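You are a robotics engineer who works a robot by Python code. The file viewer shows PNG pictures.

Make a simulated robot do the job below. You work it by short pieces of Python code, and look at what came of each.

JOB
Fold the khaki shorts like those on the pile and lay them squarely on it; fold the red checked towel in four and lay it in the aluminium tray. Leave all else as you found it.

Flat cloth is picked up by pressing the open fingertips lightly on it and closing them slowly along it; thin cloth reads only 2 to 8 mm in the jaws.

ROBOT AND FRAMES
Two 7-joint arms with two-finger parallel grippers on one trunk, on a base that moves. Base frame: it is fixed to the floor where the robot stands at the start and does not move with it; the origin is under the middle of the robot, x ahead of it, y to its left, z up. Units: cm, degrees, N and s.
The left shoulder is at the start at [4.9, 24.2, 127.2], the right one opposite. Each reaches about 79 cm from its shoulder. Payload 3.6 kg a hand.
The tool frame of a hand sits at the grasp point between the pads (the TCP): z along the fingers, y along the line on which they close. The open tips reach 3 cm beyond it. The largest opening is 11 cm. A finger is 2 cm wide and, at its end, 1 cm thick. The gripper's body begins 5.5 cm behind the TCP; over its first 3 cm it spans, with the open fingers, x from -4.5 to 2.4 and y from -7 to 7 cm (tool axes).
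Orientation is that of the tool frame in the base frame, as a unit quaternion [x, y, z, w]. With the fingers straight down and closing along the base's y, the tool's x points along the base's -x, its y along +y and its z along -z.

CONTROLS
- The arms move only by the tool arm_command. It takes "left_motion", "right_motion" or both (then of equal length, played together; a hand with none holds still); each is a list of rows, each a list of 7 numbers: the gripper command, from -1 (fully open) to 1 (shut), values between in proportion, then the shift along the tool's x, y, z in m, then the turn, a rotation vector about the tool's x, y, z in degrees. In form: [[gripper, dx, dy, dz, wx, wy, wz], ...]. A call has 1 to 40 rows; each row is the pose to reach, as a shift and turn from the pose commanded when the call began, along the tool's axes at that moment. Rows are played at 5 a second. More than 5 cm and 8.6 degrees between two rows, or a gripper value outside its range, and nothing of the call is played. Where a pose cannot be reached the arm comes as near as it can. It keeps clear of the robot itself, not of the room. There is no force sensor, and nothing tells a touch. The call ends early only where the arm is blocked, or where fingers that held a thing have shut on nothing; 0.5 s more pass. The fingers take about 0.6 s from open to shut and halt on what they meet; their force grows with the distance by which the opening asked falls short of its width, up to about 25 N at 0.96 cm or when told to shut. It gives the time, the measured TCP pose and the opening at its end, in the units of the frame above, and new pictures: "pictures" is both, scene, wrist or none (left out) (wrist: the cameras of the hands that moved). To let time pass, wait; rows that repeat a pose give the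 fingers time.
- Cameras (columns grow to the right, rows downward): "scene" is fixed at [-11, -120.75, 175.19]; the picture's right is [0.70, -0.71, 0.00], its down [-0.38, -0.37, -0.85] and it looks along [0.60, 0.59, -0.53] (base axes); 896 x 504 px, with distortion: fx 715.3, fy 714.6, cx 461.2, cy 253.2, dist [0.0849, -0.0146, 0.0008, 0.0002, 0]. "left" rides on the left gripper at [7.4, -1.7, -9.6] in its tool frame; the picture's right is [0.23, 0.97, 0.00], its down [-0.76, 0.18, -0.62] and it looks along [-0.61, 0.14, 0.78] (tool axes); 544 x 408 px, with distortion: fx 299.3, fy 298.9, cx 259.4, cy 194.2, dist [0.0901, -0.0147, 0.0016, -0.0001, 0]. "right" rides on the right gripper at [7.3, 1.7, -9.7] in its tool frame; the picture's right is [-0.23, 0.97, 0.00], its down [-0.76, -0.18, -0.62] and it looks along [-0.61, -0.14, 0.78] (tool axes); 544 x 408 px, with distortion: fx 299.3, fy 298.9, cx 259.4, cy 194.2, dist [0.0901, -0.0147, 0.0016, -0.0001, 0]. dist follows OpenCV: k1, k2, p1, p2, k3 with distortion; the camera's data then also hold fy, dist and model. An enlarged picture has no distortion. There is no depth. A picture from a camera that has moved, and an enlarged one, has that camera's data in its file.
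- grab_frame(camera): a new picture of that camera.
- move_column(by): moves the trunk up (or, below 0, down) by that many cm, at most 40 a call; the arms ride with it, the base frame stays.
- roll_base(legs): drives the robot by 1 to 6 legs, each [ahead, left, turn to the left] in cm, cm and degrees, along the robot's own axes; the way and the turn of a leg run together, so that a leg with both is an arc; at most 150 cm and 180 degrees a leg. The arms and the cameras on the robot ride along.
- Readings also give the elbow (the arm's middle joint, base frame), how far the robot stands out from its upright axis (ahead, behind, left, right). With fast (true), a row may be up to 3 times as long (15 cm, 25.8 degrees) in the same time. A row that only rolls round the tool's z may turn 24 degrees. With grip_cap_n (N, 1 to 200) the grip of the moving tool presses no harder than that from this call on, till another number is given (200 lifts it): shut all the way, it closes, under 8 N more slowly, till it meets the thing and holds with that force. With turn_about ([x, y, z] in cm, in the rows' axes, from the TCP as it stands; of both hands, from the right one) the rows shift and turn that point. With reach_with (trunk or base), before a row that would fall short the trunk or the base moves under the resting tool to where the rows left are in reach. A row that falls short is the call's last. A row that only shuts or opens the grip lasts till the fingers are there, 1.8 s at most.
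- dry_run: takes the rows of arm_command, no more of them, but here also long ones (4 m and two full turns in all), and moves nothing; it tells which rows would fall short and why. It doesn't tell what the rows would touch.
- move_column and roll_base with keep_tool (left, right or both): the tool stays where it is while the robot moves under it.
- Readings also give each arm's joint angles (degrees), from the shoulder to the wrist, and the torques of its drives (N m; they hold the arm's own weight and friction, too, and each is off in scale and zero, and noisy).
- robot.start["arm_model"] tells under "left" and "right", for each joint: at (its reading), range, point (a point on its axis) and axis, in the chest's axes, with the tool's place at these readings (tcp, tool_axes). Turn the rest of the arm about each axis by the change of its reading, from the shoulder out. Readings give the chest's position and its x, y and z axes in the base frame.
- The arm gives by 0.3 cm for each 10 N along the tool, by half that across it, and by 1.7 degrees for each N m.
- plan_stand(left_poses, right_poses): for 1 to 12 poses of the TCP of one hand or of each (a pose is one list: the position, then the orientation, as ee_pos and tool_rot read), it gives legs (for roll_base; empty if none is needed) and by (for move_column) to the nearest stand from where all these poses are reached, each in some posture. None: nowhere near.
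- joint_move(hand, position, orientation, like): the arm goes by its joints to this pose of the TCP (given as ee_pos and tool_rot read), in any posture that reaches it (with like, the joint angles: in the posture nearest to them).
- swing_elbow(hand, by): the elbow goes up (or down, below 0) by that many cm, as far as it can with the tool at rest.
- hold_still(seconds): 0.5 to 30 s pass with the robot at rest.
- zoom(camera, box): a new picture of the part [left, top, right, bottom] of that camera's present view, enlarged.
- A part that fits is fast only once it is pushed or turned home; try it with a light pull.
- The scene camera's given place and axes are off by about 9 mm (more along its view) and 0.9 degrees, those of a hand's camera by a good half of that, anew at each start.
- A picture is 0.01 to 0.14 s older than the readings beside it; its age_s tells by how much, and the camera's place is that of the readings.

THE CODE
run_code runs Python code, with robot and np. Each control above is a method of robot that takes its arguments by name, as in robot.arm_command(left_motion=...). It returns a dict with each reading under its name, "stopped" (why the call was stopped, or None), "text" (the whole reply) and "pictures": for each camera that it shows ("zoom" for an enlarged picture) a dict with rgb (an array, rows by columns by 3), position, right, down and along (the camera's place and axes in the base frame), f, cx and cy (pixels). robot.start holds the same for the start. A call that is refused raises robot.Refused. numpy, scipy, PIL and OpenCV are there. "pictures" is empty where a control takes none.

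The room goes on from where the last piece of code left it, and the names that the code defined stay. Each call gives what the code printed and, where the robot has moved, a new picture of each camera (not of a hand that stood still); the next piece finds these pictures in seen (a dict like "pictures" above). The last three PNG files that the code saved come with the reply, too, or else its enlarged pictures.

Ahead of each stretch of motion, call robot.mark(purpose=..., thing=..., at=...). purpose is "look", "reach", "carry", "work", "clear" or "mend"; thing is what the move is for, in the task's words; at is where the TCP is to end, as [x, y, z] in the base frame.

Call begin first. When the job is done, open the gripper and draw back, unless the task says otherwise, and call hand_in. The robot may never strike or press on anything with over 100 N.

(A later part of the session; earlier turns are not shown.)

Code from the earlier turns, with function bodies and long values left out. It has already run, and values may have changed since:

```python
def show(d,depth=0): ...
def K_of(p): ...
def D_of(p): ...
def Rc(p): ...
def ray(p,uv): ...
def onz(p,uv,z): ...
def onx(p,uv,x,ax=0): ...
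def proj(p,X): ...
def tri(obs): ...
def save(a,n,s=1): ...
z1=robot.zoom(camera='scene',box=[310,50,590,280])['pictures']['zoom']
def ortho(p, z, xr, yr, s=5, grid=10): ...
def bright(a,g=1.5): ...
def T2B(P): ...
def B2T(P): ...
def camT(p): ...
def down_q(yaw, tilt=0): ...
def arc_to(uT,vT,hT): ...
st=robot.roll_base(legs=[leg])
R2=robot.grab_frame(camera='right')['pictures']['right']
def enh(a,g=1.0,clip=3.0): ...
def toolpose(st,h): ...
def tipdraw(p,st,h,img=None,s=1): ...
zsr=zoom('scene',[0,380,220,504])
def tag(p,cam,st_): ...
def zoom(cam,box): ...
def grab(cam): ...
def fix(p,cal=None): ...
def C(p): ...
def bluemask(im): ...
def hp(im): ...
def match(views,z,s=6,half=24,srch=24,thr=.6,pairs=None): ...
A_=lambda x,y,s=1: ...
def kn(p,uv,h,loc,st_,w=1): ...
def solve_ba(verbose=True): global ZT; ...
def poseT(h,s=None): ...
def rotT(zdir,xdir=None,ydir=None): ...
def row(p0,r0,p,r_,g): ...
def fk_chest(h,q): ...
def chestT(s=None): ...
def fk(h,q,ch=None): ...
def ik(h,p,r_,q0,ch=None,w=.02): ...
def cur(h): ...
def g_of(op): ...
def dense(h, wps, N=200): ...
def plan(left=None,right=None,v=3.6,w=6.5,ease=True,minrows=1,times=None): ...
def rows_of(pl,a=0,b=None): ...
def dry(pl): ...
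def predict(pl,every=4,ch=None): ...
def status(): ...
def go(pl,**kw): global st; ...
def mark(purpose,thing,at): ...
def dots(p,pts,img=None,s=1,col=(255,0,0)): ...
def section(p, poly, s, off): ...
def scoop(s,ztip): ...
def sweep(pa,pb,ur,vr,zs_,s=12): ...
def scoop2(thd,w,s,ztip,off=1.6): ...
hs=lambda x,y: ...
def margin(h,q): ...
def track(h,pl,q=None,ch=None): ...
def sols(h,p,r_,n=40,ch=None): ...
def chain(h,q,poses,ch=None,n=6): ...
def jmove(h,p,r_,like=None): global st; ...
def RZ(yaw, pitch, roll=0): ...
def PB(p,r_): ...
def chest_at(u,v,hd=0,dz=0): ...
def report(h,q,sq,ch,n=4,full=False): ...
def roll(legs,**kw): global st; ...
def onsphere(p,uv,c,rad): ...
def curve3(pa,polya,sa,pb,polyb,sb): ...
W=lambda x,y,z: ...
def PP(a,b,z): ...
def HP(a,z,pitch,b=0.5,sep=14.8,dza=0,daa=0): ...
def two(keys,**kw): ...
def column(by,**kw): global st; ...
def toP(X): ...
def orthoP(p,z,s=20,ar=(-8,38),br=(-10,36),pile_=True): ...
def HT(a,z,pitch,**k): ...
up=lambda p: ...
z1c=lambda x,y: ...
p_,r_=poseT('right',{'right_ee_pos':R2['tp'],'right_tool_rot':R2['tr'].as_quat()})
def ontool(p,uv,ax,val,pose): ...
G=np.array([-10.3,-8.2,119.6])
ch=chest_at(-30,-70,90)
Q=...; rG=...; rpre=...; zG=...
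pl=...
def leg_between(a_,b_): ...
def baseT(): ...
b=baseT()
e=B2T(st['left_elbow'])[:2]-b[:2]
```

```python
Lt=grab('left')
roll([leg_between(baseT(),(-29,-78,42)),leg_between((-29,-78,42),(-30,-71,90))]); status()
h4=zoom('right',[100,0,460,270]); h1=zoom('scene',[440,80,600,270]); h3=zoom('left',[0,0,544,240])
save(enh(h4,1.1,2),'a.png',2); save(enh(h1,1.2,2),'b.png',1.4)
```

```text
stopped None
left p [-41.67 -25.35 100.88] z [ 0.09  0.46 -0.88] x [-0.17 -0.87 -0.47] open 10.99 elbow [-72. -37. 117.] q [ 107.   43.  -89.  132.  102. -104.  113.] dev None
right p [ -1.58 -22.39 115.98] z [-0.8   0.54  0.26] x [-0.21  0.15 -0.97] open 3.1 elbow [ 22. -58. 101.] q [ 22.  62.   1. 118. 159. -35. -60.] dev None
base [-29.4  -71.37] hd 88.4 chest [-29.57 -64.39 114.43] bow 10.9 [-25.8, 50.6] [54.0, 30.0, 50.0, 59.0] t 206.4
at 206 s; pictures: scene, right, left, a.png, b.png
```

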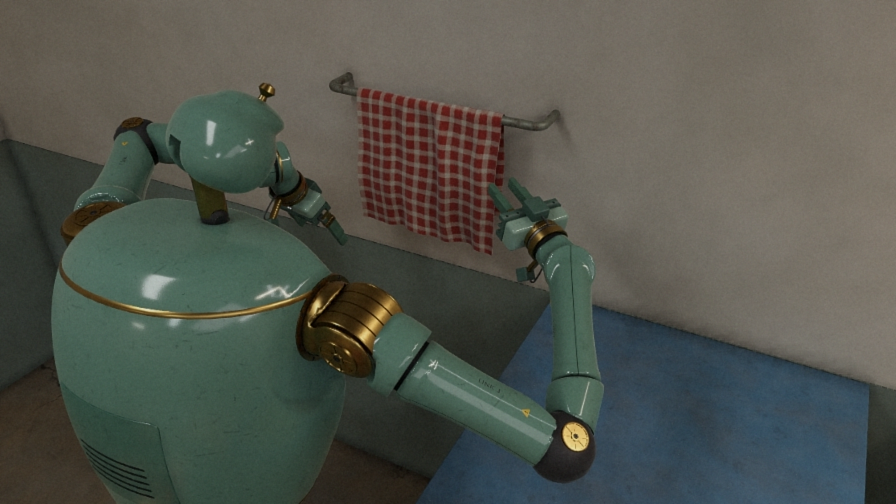

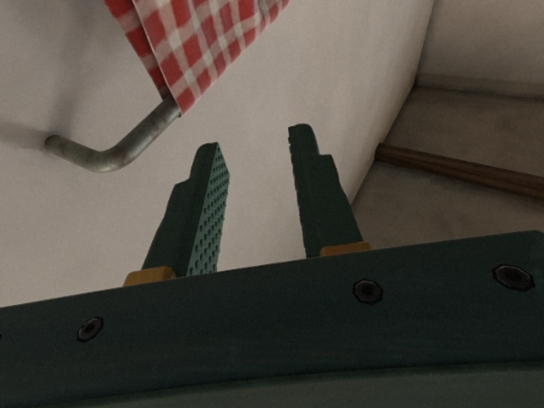

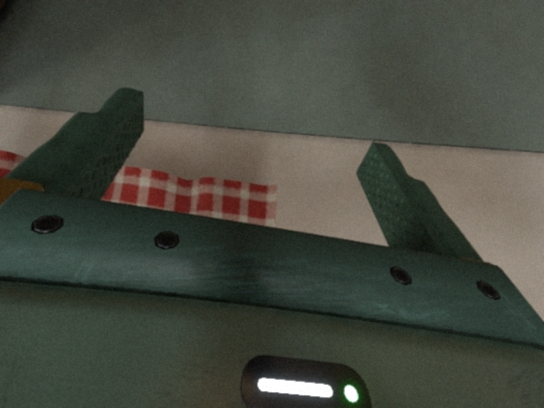

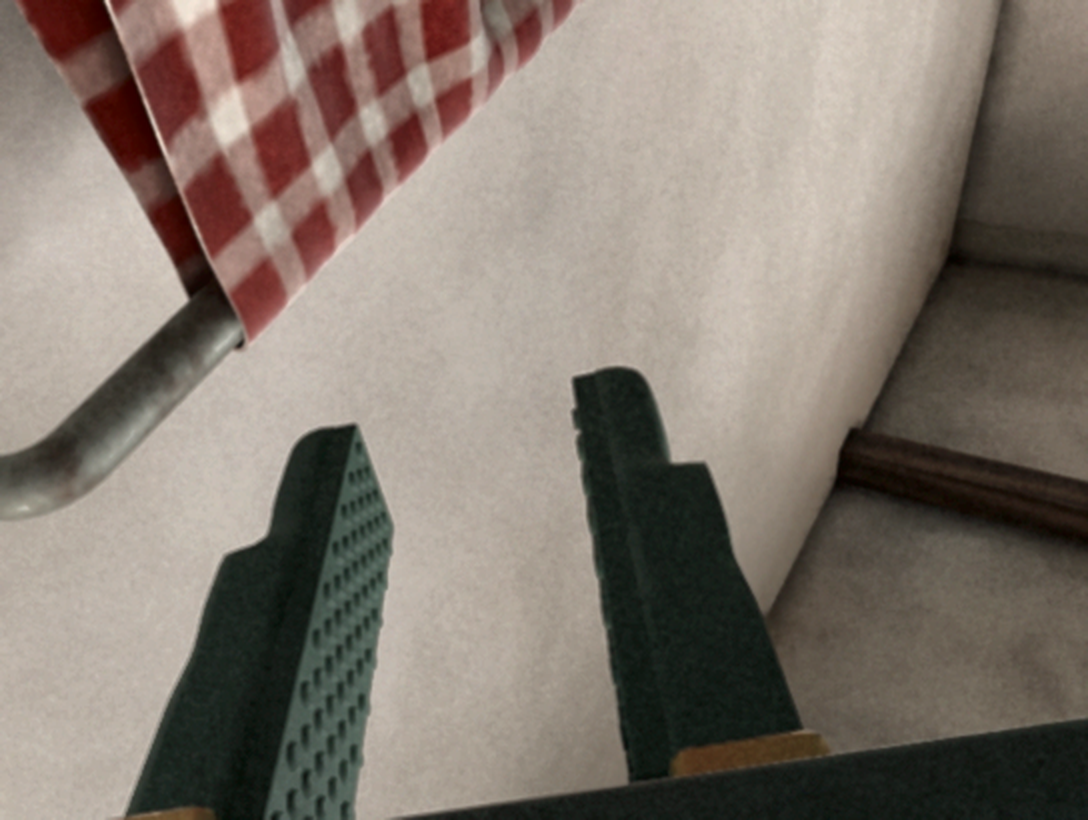

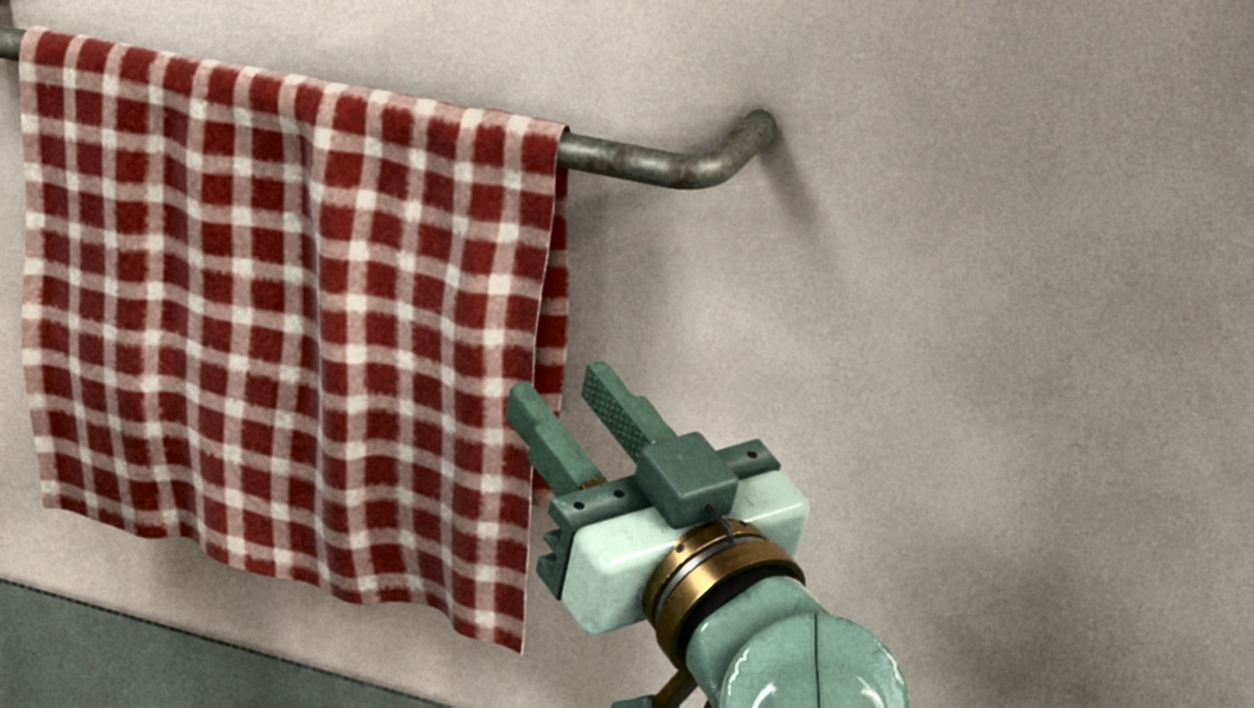

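```python
h9=zoom('scene',[480,105,540,165]); h10=zoom('right',[90,0,240,130])
save(enh(h9,1.2,2),'a.png',1.4); save(enh(h10,1.1,2),'b.png',1.8)
for n,a_,b_ in[('F1 white',(512,178),(270,230)),('F2 white',(508,230),(228,115)),('F3',(500,284),(190,5)),('F1 edge',(554,184),(222,275)),('F2 edge',(550,237),(176,175))]:
    X,e=tri([(C(h1),A_(*a_,1.4)),(C(h4),A_(*b_,2))]); print(n,X,np.round(e,2))
Rg=grab('right'); print('mount',tri([(C(Rg),(52,143)),(C(h1),A_(762,122,1.4))]))
p_,r_=poseT('right')
print('finger',tri([(C(h4),A_(357,425,2)),(C(h1),A_(583,388,1.4))]),p_+r_.apply([1,-1.55,3]))
```

```text
F1 white [-12.36  -7.82 120.32] [0.23 0.23]
F2 white [-12.74  -7.58 117.25] [0.16 0.16]
F3 [-12.75  -8.15 114.48] [0.3 0.3]
F1 edge [-10.16  -7.72 120.33] [0.13 0.13]
F2 edge [-10.28  -7.8  117.42] [0.14 0.14]
mount (array([ -2.36,   1.07, 121.78]), [0.14517637259441452, 0.14517637259441873])
finger (array([ -3.28, -19.39, 115.78]), [0.0852088594498424, 0.08520885944984308]) [ -3.33 -19.33 115.81]
at 206 s; pictures: a.png, b.png
```

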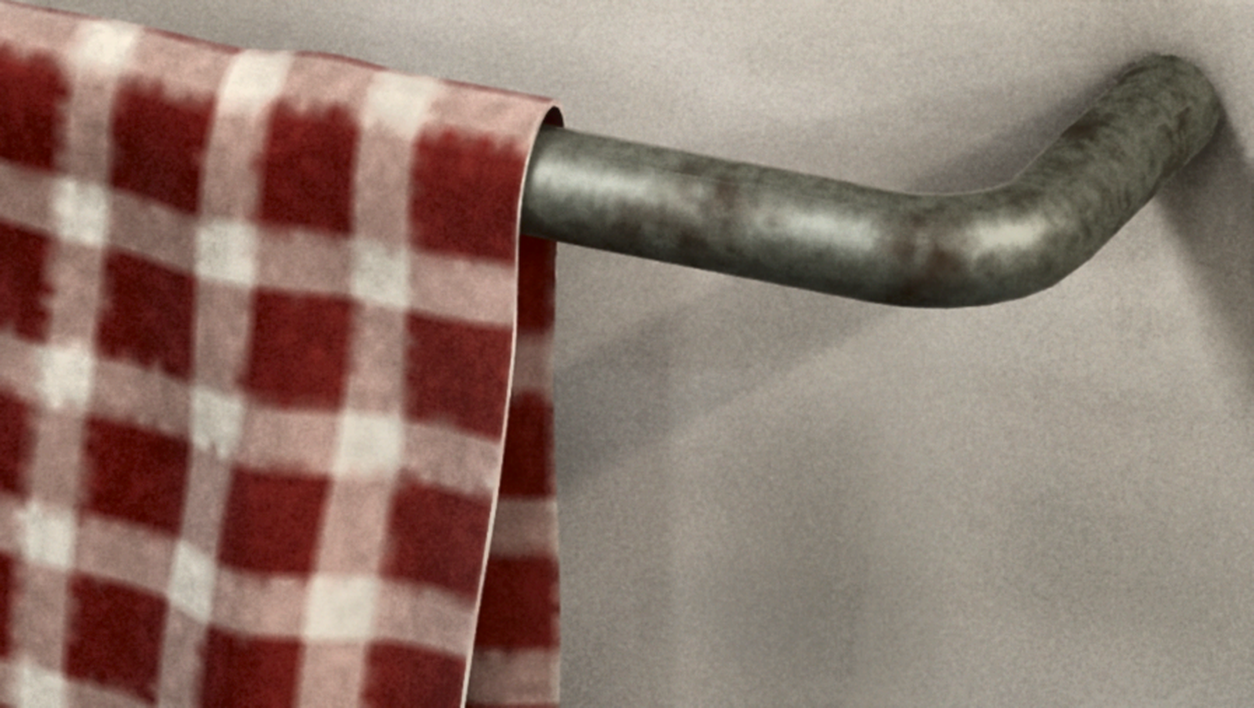

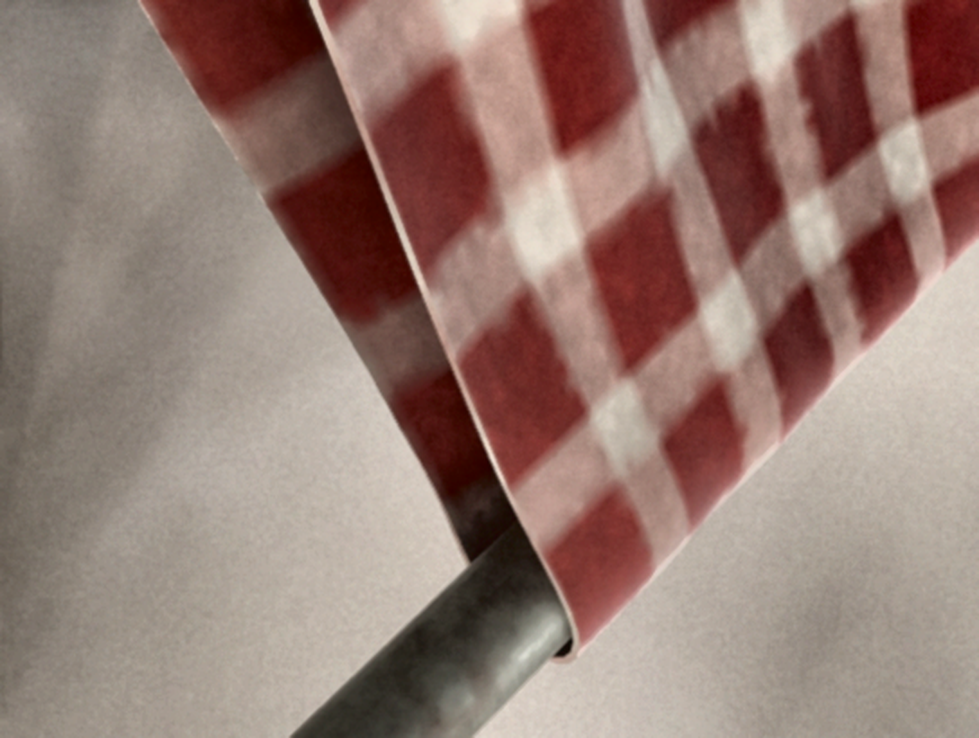

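```python
for n,a_,b_ in[('B2',(553,362),(375,360)),('B3',(556,528),(245,160)),('F1',(516,295),(527,525)),('F2',(498,467),(440,325)),('top',(556,105),(570,662))]:
    X,e=tri([(C(h9),A_(*a_,1.4)),(C(h10),A_(*b_,1.8))]); print(n,X,np.round(e,2))
Ed=curve3(h9,[(600,192),(750,218),(880,244)],1.4,h10,[(520,600),(430,675),(355,737),(200,870),(50,1000)],1.8)
print('back stripes',onx(C(z1),[z1c(380,385),z1c(380,475),z1c(380,560),z1c(375,650),z1c(368,730),z1c(360,815),z1c(360,898),z1c(360,912)],-6,1)[:,2])
print('front',onx(C(z1),[z1c(358,340),z1c(350,430),z1c(335,525),z1c(325,620),z1c(320,710),z1c(318,795),z1c(315,880),z1c(312,960),z1c(308,1040),z1c(303,1122),z1c(300,1175)],-8.2,1)[:,2])
```

```text
B2 [-10.36  -5.66 118.23] [0.08 0.08]
B3 [-10.2   -5.61 115.29] [0.13 0.13]
F1 [-10.03  -7.8  120.31] [0.15 0.15]
F2 [-10.24  -7.86 117.31] [0.16 0.16]
top [ -9.98  -6.87 123.18] [0. 0.]
[ -9.24  -6.73 121.79] 0.01
[ -6.76  -6.48 121.71] 0.01
[ -4.59  -6.34 121.62] 0.01
back stripes [118.29 115.44 112.69 109.68 106.92 103.92 100.99 100.49]
front [120.6  117.78 114.68 111.53 108.51 105.6  102.63  99.76  96.82  93.73  91.69]
at 206 s; pictures: none, as the robot has not moved
```

```python
rG=RZ(155,-8,90); zG=rG.as_matrix()[:,2]; G=np.array([-11.0,-8.25,119.2])
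pl=plan(right=[(G-zG*9+[0,-1,0],rG,g_of(2.6)),(G-zG*4.6,rG,g_of(2.6))],v=2.5)
predict(pl)
if dry(pl): go(pl)
status()
h9=zoom('scene',[470,100,560,180]); h10=zoom('right',[150,20,370,200])
save(enh(h9,1.2,2),'a.png',1.4); save(enh(h10,1.1,2),'b.png',1.8)
```

```text
right 0 [ 27.  62.  -3. 115. 159. -37. -59.] elbow [ 22. -57. 101.] err 0.0 0.0
right 4 [ 61.  53. -26.  90. 156. -58. -45.] elbow [ 19. -47. 103.] err 0.0 0.0
right 7 [ 67.  46. -31.  87. 150. -55. -44.] elbow [ 17. -43. 103.] err 0.0 0.0
8 rows: every row is in reach
left p [-41.63 -25.35 100.89] z [ 0.09  0.46 -0.88] x [-0.17 -0.87 -0.47] open 10.99 elbow [-72. -37. 117.] q [ 108.   43.  -89.  132.  102. -104.  113.] dev None
right p [ -6.82 -10.21 118.59] z [-0.9   0.42  0.14] x [-0.13  0.06 -0.99] open 2.5 elbow [ 15. -43. 101.] q [ 63.  41. -22.  87. 141. -61. -36.] dev [ 0.05 -0.04  0.03]
base [-29.4  -71.38] hd 88.4 chest [-29.53 -64.35 114.36] bow 10.9 [-25.8, 50.6] [65.0, 30.0, 50.0, 51.0] t 208.5
at 208 s; pictures: scene, right, a.png, b.png
```

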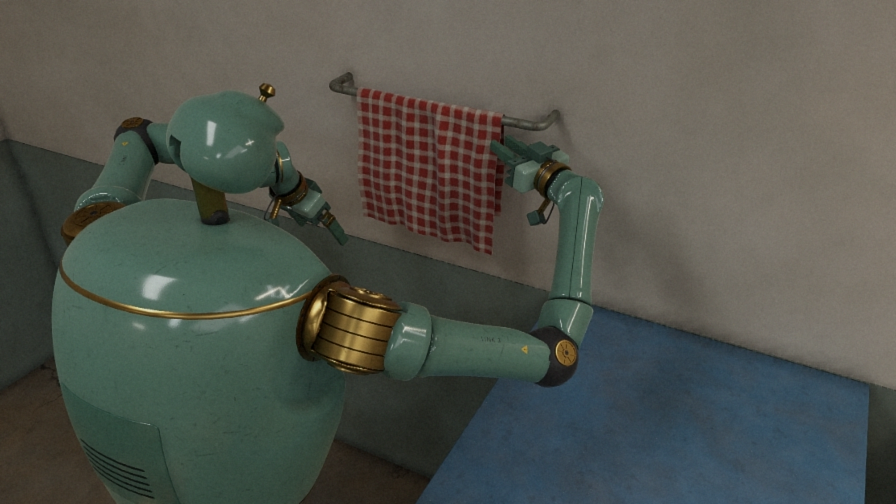

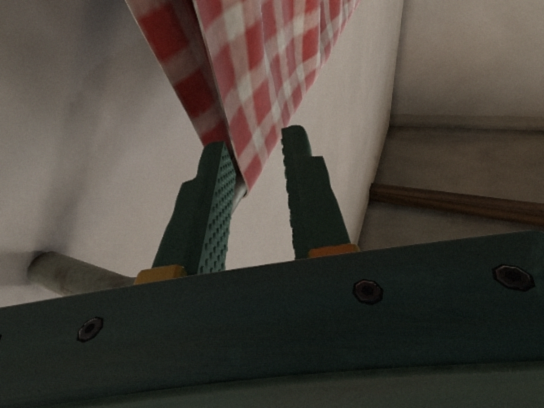

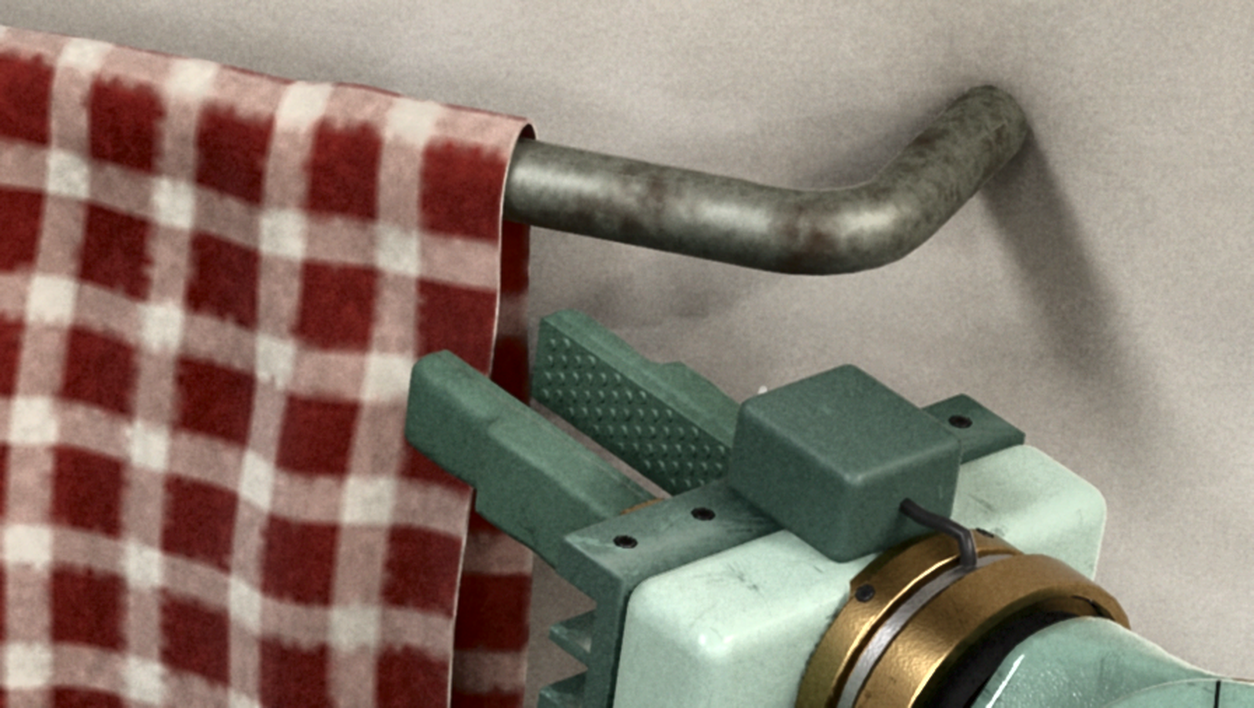

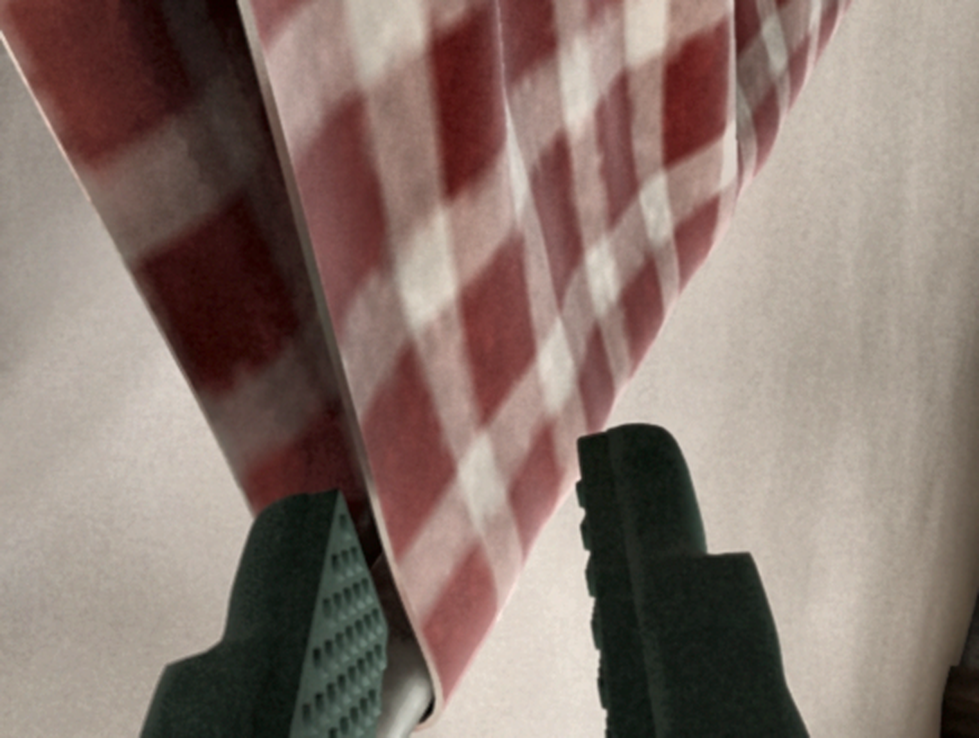

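```python
pl=plan(right=[(G-zG*2.8,rG,g_of(2.6)),(G,rG,g_of(2.6))],v=1.2,ease=False)
if dry(pl): go(pl)
h10=zoom('right',[150,20,370,240]); save(enh(h10,1.1,2),'c.png',1.5)
go(plan(right=[(G+[0,-.1,0],rG,1)],times=[2],ease=False)); status()
h9=zoom('scene',[460,100,560,180]); h10=zoom('right',[150,20,370,240])
save(enh(h9,1.2,2),'a.png',1.4); save(enh(h10,1.1,2),'b.png',1.5)
```

```text
4 rows: every row is in reach
left p [-41.64 -25.36 100.9 ] z [ 0.09  0.46 -0.88] x [-0.17 -0.87 -0.47] open 10.99 elbow [-72. -37. 117.] q [ 108.   43.  -89.  132.  102. -104.  113.] dev None
right p [-10.93  -8.35 119.21] z [-0.9   0.42  0.14] x [-0.13  0.06 -0.99] open 0.19 elbow [ 12. -40. 102.] q [ 67.  36. -26.  85. 135. -57. -35.] dev [0.07 0.   0.01]
base [-29.4  -71.38] hd 88.4 chest [-29.53 -64.35 114.36] bow 10.9 [-25.8, 50.6] [67.0, 30.0, 50.0, 49.0] t 215.9
at 216 s; pictures: scene, right, c.png, a.png, b.png
```

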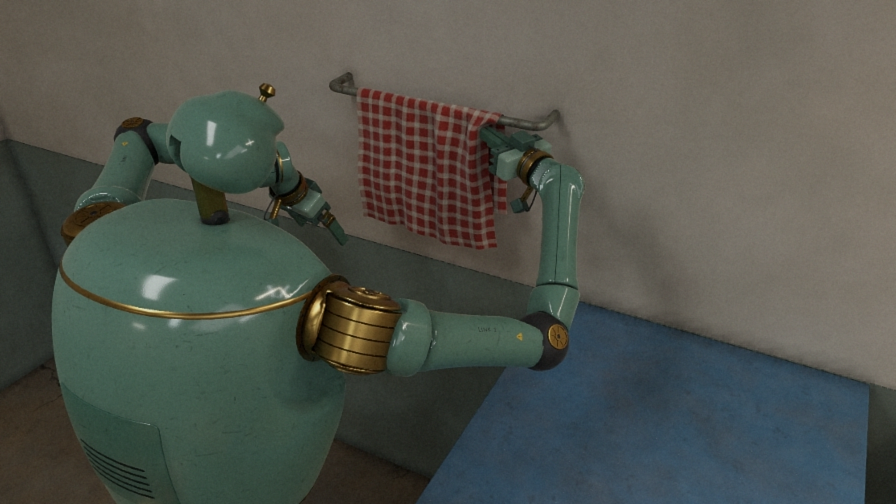

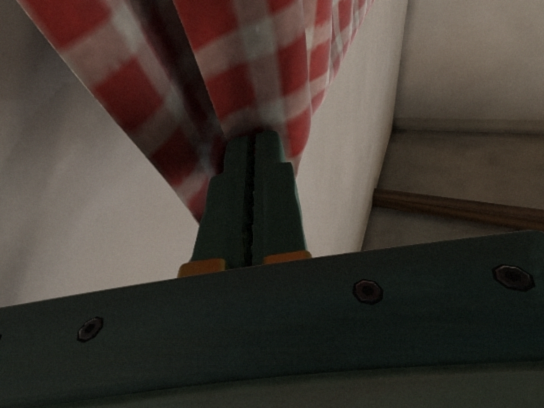

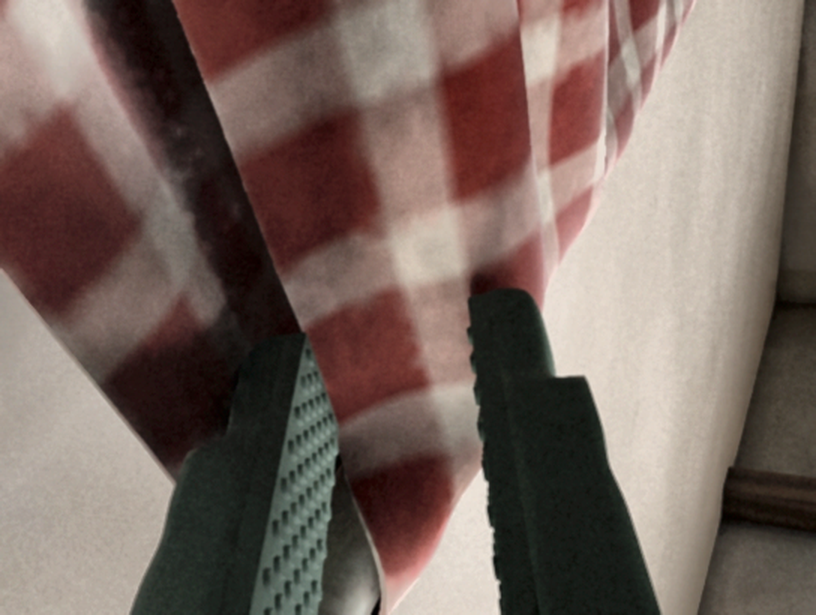

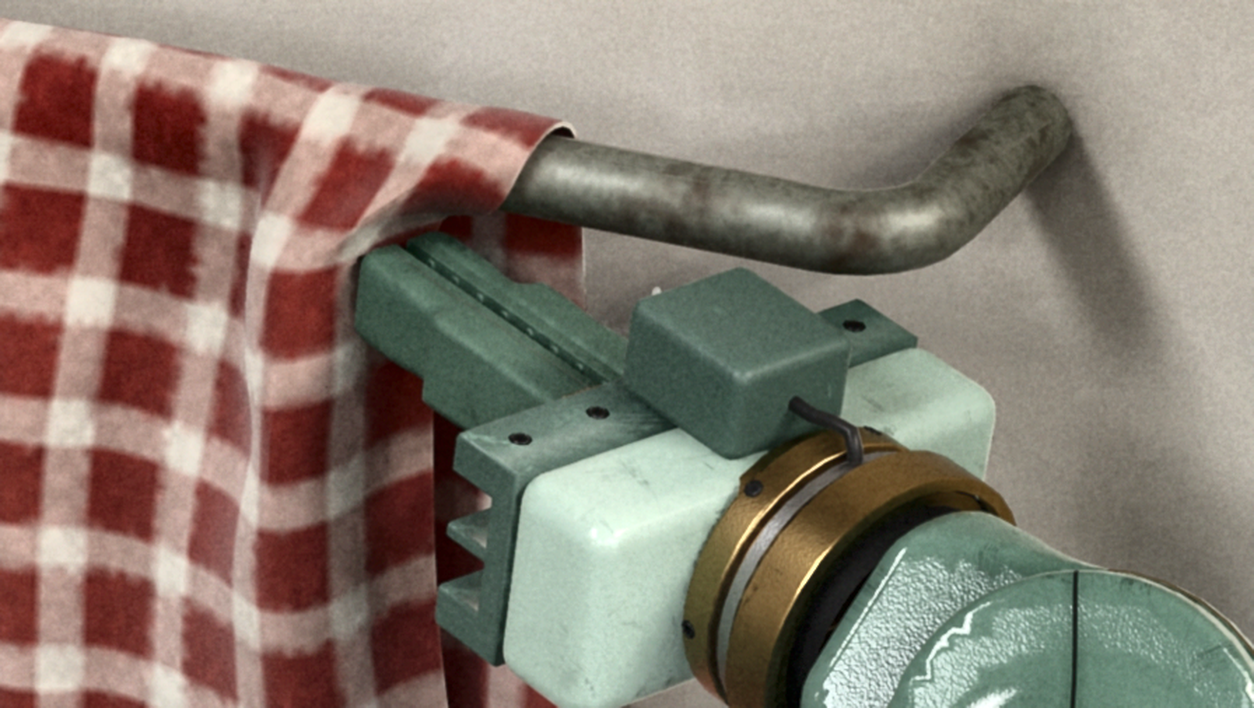

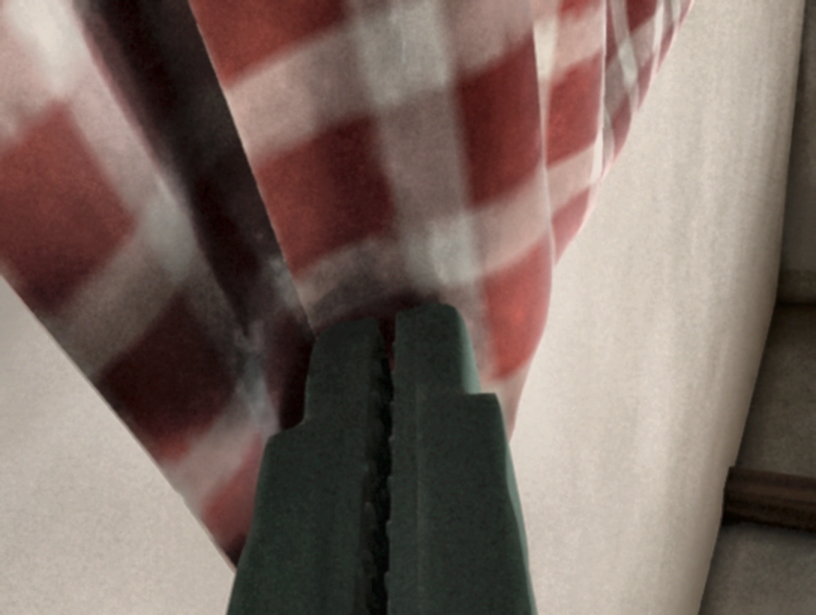

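```python
mark('mend','red checked towel, middle of its side edge',G-zG*5)
yG=rG.as_matrix()[:,1]; print(yG)
go(plan(right=[(G-zG*5.2-yG*.3,rG,g_of(3.6))],v=1.6)); status()
h9=zoom('scene',[460,100,560,180]); h10=zoom('right',[130,0,370,220])
save(enh(h9,1.2,2),'a.png',1.4); save(enh(h10,1.1,2),'b.png',1.8)
```

```text
[-0.42 -0.91 -0.  ]
left p [-41.65 -25.36 100.9 ] z [ 0.09  0.46 -0.88] x [-0.17 -0.87 -0.47] open 10.99 elbow [-72. -37. 117.] q [ 108.   43.  -89.  132.  102. -104.  113.] dev None
right p [ -6.16 -10.17 118.46] z [-0.9   0.42  0.14] x [-0.12  0.06 -0.99] open 3.6 elbow [ 15. -43. 101.] q [ 63.  41. -20.  86. 141. -62. -36.] dev [ 0.04 -0.02 -0.02]
base [-29.4  -71.38] hd 88.4 chest [-29.54 -64.36 114.36] bow 10.9 [-25.8, 50.6] [66.0, 30.0, 50.0, 51.0] t 217.5
at 218 s; pictures: scene, right, a.png, b.png
```

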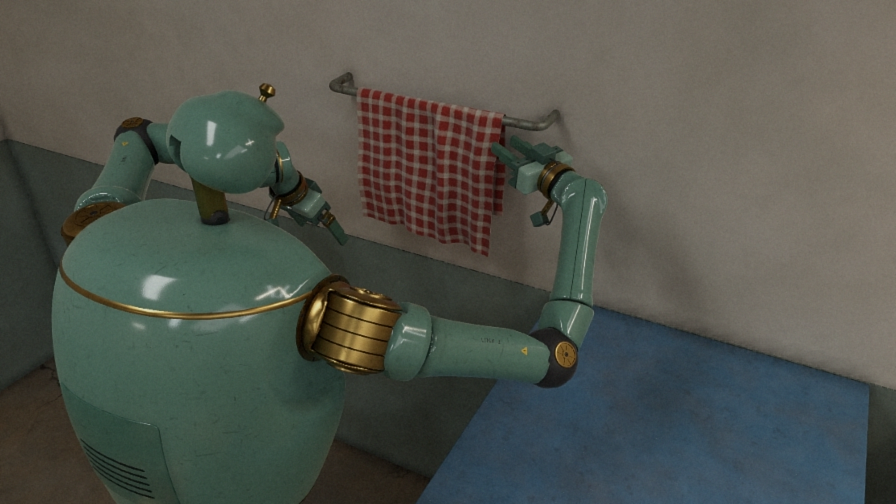

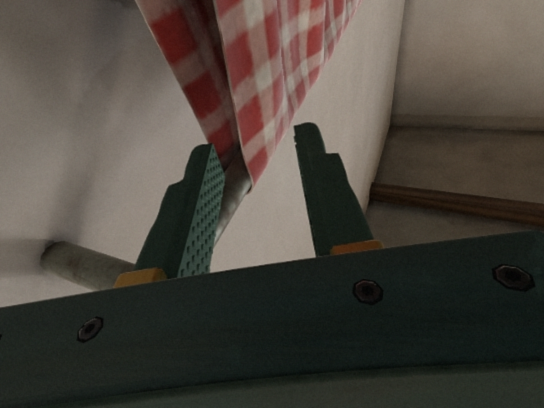

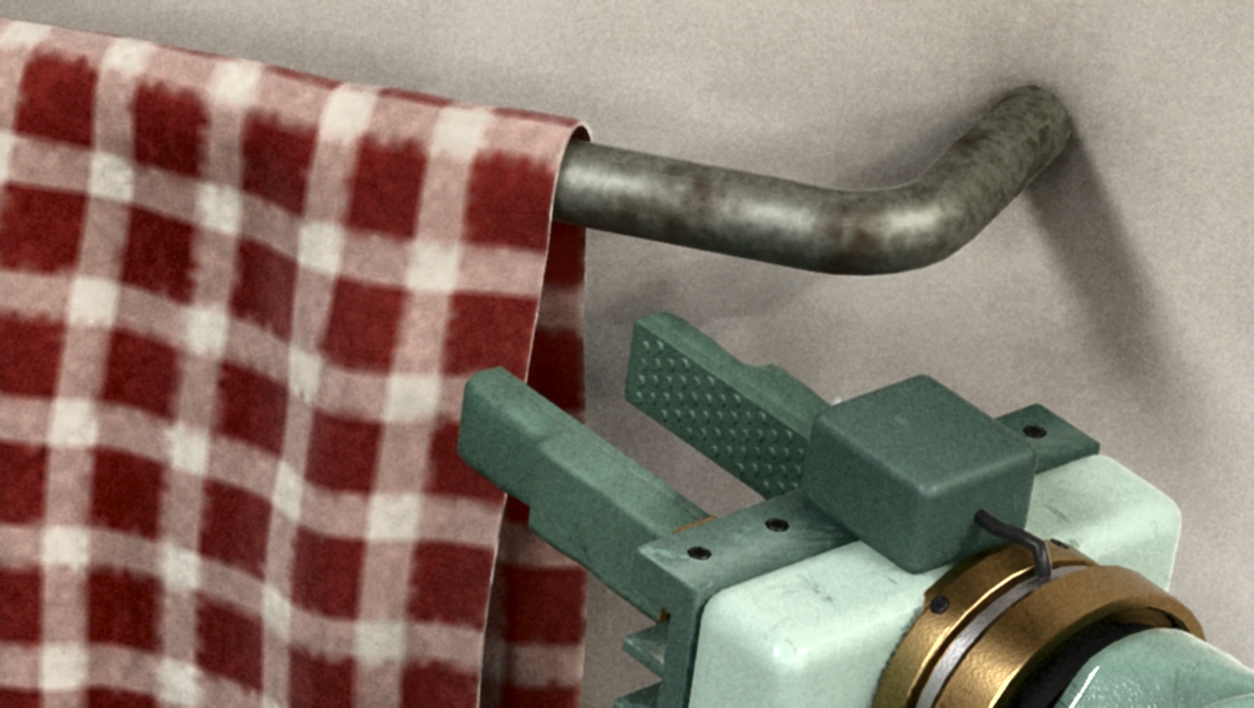

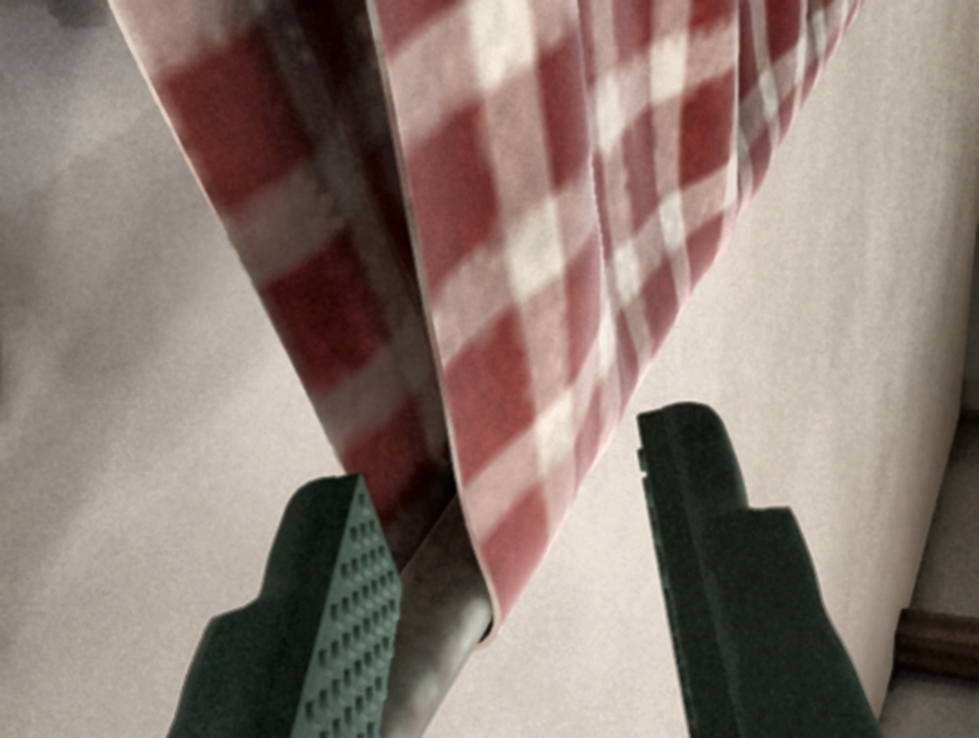

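```python
p_,r_=poseT('right')
for n,a_,b_ in[('F1',(545,275),(470,515)),('F2 top',(528,372),(443,365)),('B2',(582,305),(330,418)),('B3',(583,415),(243,255))]:
    X,e=tri([(C(h9),A_(*a_,1.4)),(C(h10),A_(*b_,1.8))]); print(n,X,np.round(e,2),r_.inv().apply(X-p_))
print(ontool(h10,[A_(358,475,1.8),A_(400,577,1.8),A_(638,415,1.8)],2,3,(p_,r_)))
```

```text
F1 [-10.08  -7.48 120.03] [0.23 0.23] [-0.92 -0.78  4.86]
F2 top [-10.52  -7.44 117.65] [0.15 0.15] [ 1.5  -0.61  4.95]
B2 [-10.17  -5.34 118.45] [0.18 0.18] [ 0.79 -2.67  5.63]
B3 [-10.19  -5.03 115.72] [0.21 0.21] [ 3.51 -2.94  5.41]
[[ 0.92 -1.92  3.  ]
 [-0.79 -1.86  3.  ]
 [ 0.96  1.89  3.  ]]
at 218 s; pictures: none, as the robot has not moved
```

```python
p_,r_=cur('right')
mark('reach','red checked towel, middle of its side edge',p_+r_.apply([.3,.1,5.3]))
pl=plan(right=[(p_+r_.apply([.3,.1,2]),r_),(p_+r_.apply([.3,.15,5.3]),r_)],v=1.2,ease=False)
if dry(pl): go(pl)
status()
h9=zoom('scene',[460,100,560,180]); h10=zoom('right',[130,20,370,250])
save(enh(h9,1.2,2),'a.png',1.4); save(enh(h10,1.1,2),'b.png',1.8)
```

```text
5 rows: every row is in reach
left p [-41.65 -25.36 100.9 ] z [ 0.09  0.46 -0.88] x [-0.17 -0.87 -0.47] open 10.99 elbow [-72. -37. 117.] q [ 108.   43.  -89.  132.  102. -104.  113.] dev None
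right p [-11.08  -8.03 118.92] z [-0.9   0.42  0.14] x [-0.12  0.06 -0.99] open 3.6 elbow [ 12. -40. 102.] q [ 67.  35. -26.  84. 136. -57. -36.] dev [-0.02  0.02  0.  ]
base [-29.4  -71.38] hd 88.4 chest [-29.55 -64.35 114.38] bow 10.9 [-25.8, 50.6] [68.0, 30.0, 50.0, 48.0] t 219.2
at 220 s; pictures: scene, right, a.png, b.png
```

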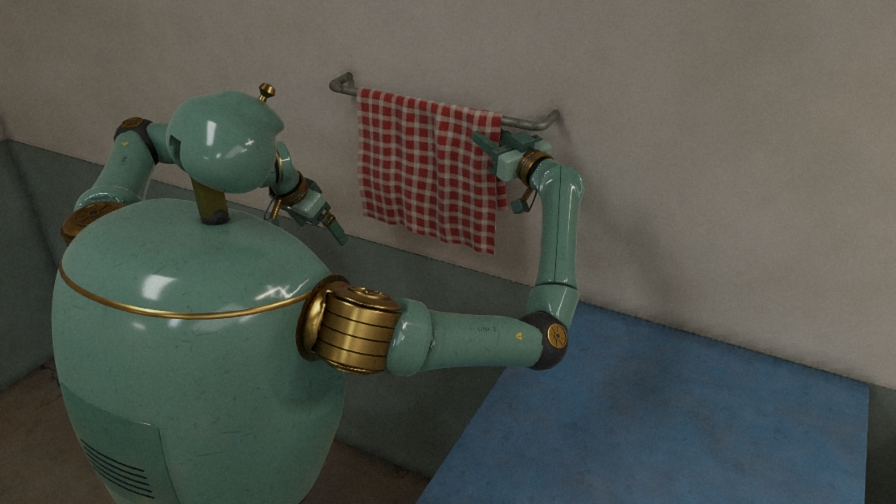

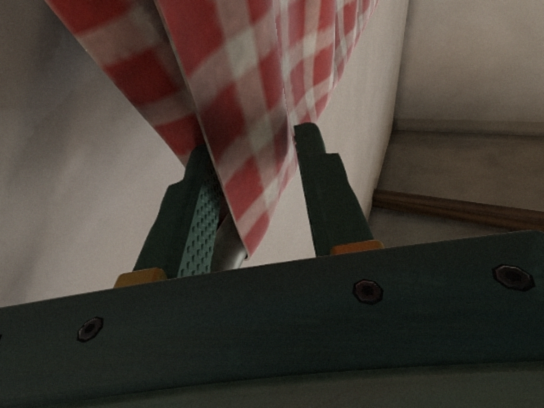

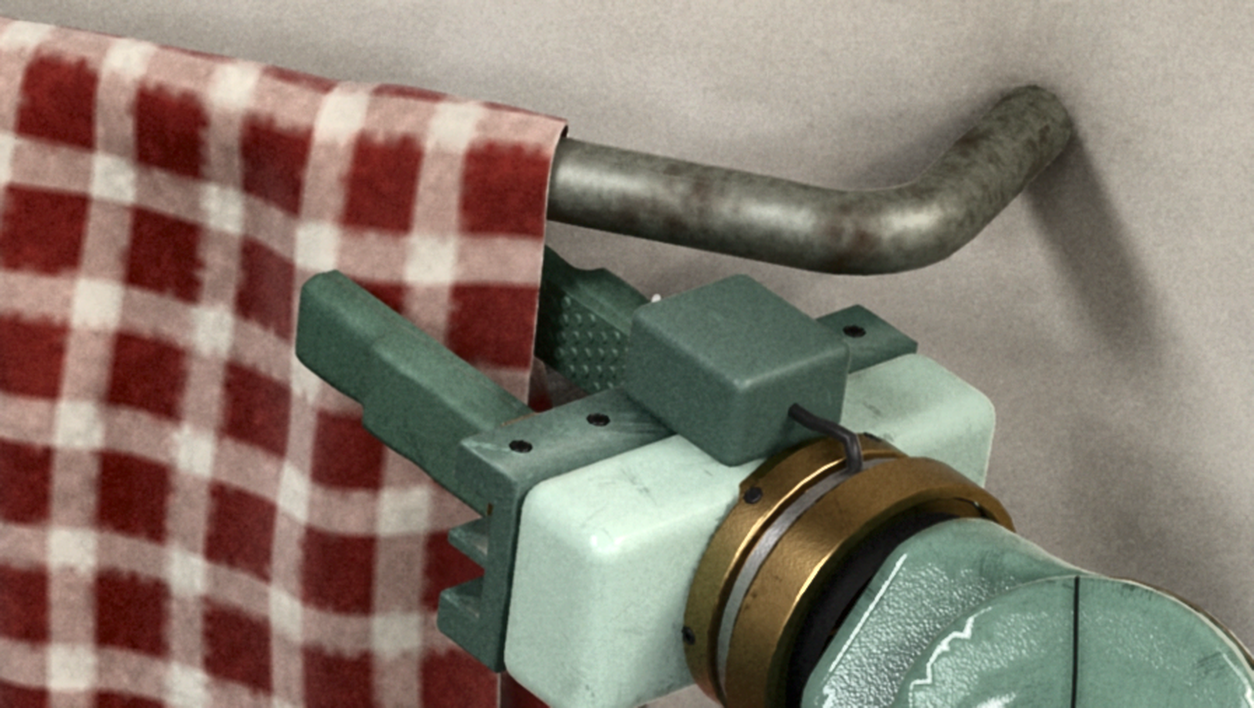

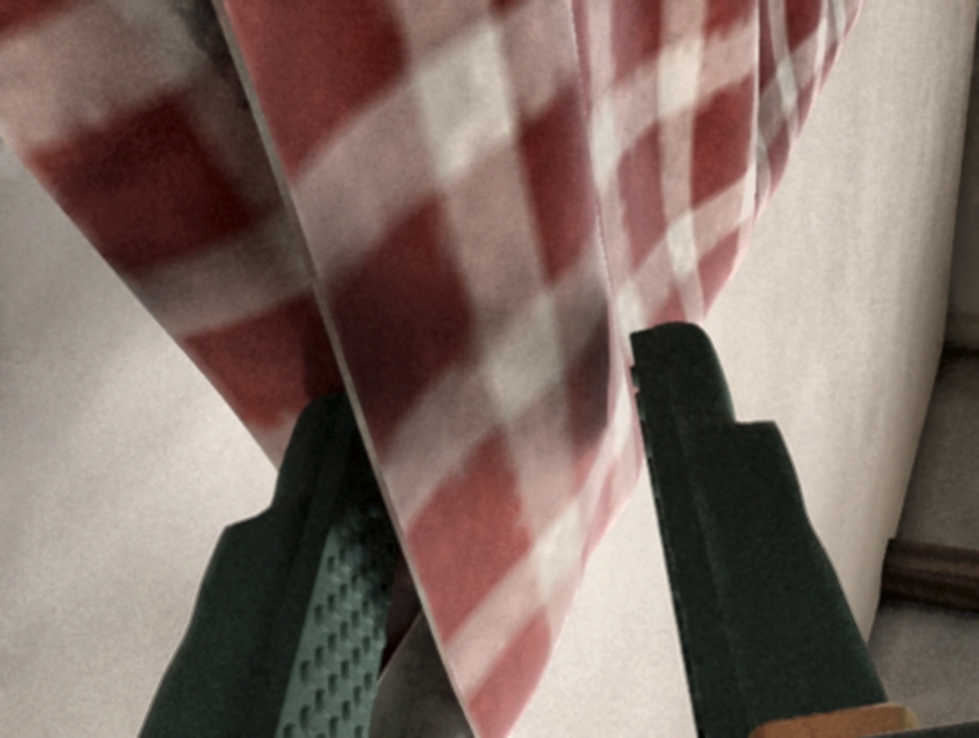

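```python
p_,r_=cur('right')
go(plan(right=[(p_+r_.apply([0,.4,0]),r_,1)],times=[2],ease=False)); print(st['right_opening'])
mark('carry','red checked towel, off the rail',[-8,-40,134])
pl=plan(right=[([-10.8,-12,119.2],RZ(153,-7,88)),([-10.5,-16.5,122],RZ(148,-3,78))],v=2)
if dry(pl): go(pl)
status()
h9=zoom('scene',[420,90,580,220]); h10=zoom('right',[110,0,420,260])
save(enh(h9,1.2,2),'a.png',1.4); save(enh(h10,1.1,2),'b.png',1.8)
```

```text
0.19
7 rows: every row is in reach
left p [-41.65 -25.37 100.89] z [ 0.09  0.46 -0.88] x [-0.17 -0.87 -0.47] open 10.99 elbow [-72. -37. 117.] q [ 107.   43.  -89.  132.  102. -104.  113.] dev None
right p [-10.47 -16.5  121.94] z [-0.85  0.53  0.05] x [ 0.07  0.2  -0.98] open 0.19 elbow [ 19. -46. 104.] q [ 64.  52. -27. 111. 118. -43. -23.] dev [ 0.03  0.   -0.06]
base [-29.4  -71.38] hd 88.4 chest [-29.55 -64.43 114.5 ] bow 10.8 [-25.8, 50.6] [58.0, 30.0, 50.0, 56.0] t 222.8
at 224 s; pictures: scene, right, a.png, b.png
```

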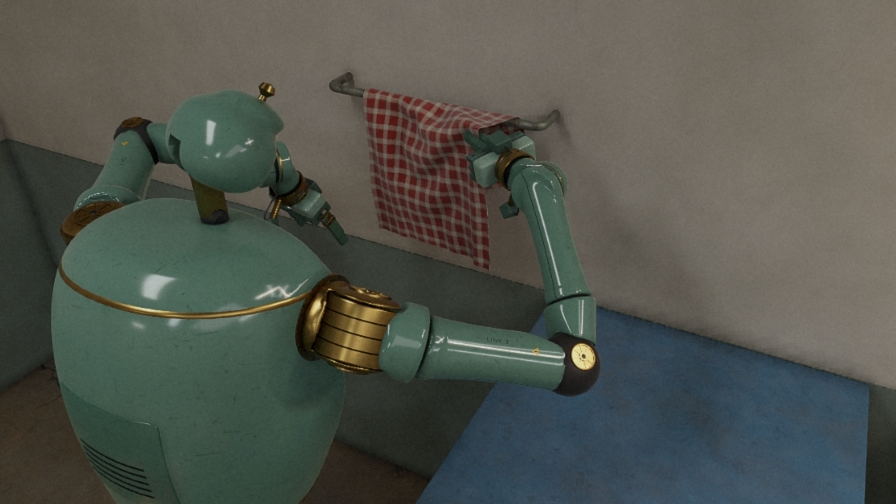

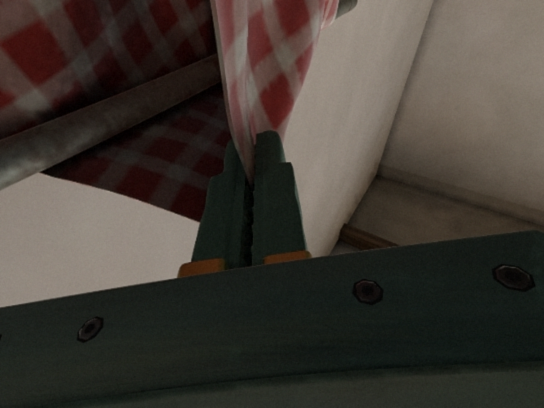

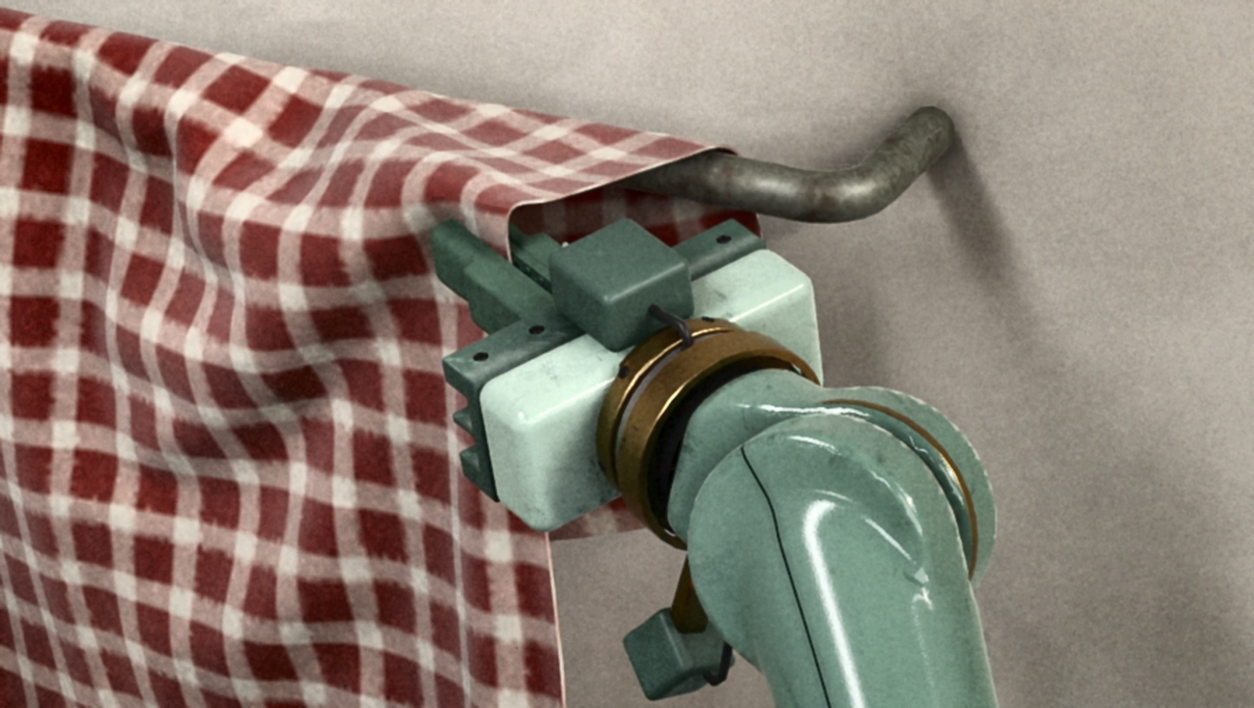

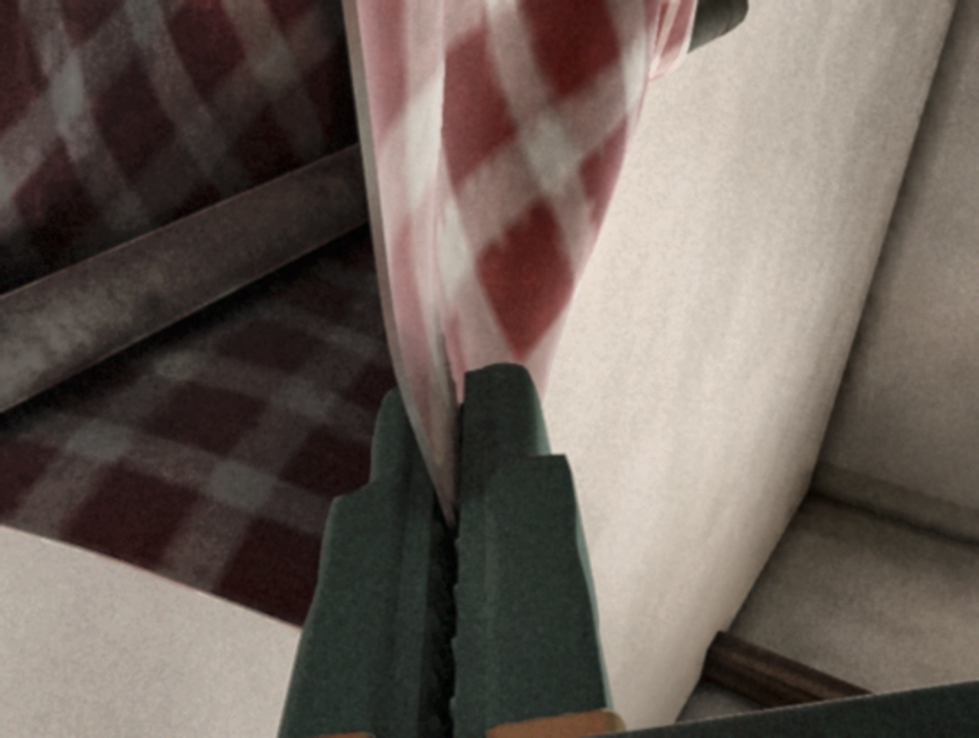

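```python
status()
a=grab('scene'); b=grab('right'); c=grab('left')
save(a,'s0',1.5); save(b,'r0',1.5); save(c,'l0',1.5)
import inspect
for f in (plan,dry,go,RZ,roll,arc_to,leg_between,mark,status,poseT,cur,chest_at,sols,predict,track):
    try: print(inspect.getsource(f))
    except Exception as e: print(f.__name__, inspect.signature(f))
```

```text
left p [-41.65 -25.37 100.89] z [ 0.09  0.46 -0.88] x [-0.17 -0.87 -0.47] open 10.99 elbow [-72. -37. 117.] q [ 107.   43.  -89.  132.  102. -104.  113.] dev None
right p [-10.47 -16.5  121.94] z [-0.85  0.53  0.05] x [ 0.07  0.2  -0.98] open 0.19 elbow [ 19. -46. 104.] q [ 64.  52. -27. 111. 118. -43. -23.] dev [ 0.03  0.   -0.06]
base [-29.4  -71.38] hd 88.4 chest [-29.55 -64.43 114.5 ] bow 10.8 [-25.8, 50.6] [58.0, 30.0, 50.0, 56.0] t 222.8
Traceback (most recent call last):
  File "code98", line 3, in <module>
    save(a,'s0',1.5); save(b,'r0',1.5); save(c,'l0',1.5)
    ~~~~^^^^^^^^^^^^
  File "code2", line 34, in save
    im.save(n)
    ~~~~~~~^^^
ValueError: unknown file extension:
at 225 s; pictures: none, as the robot has not moved
```

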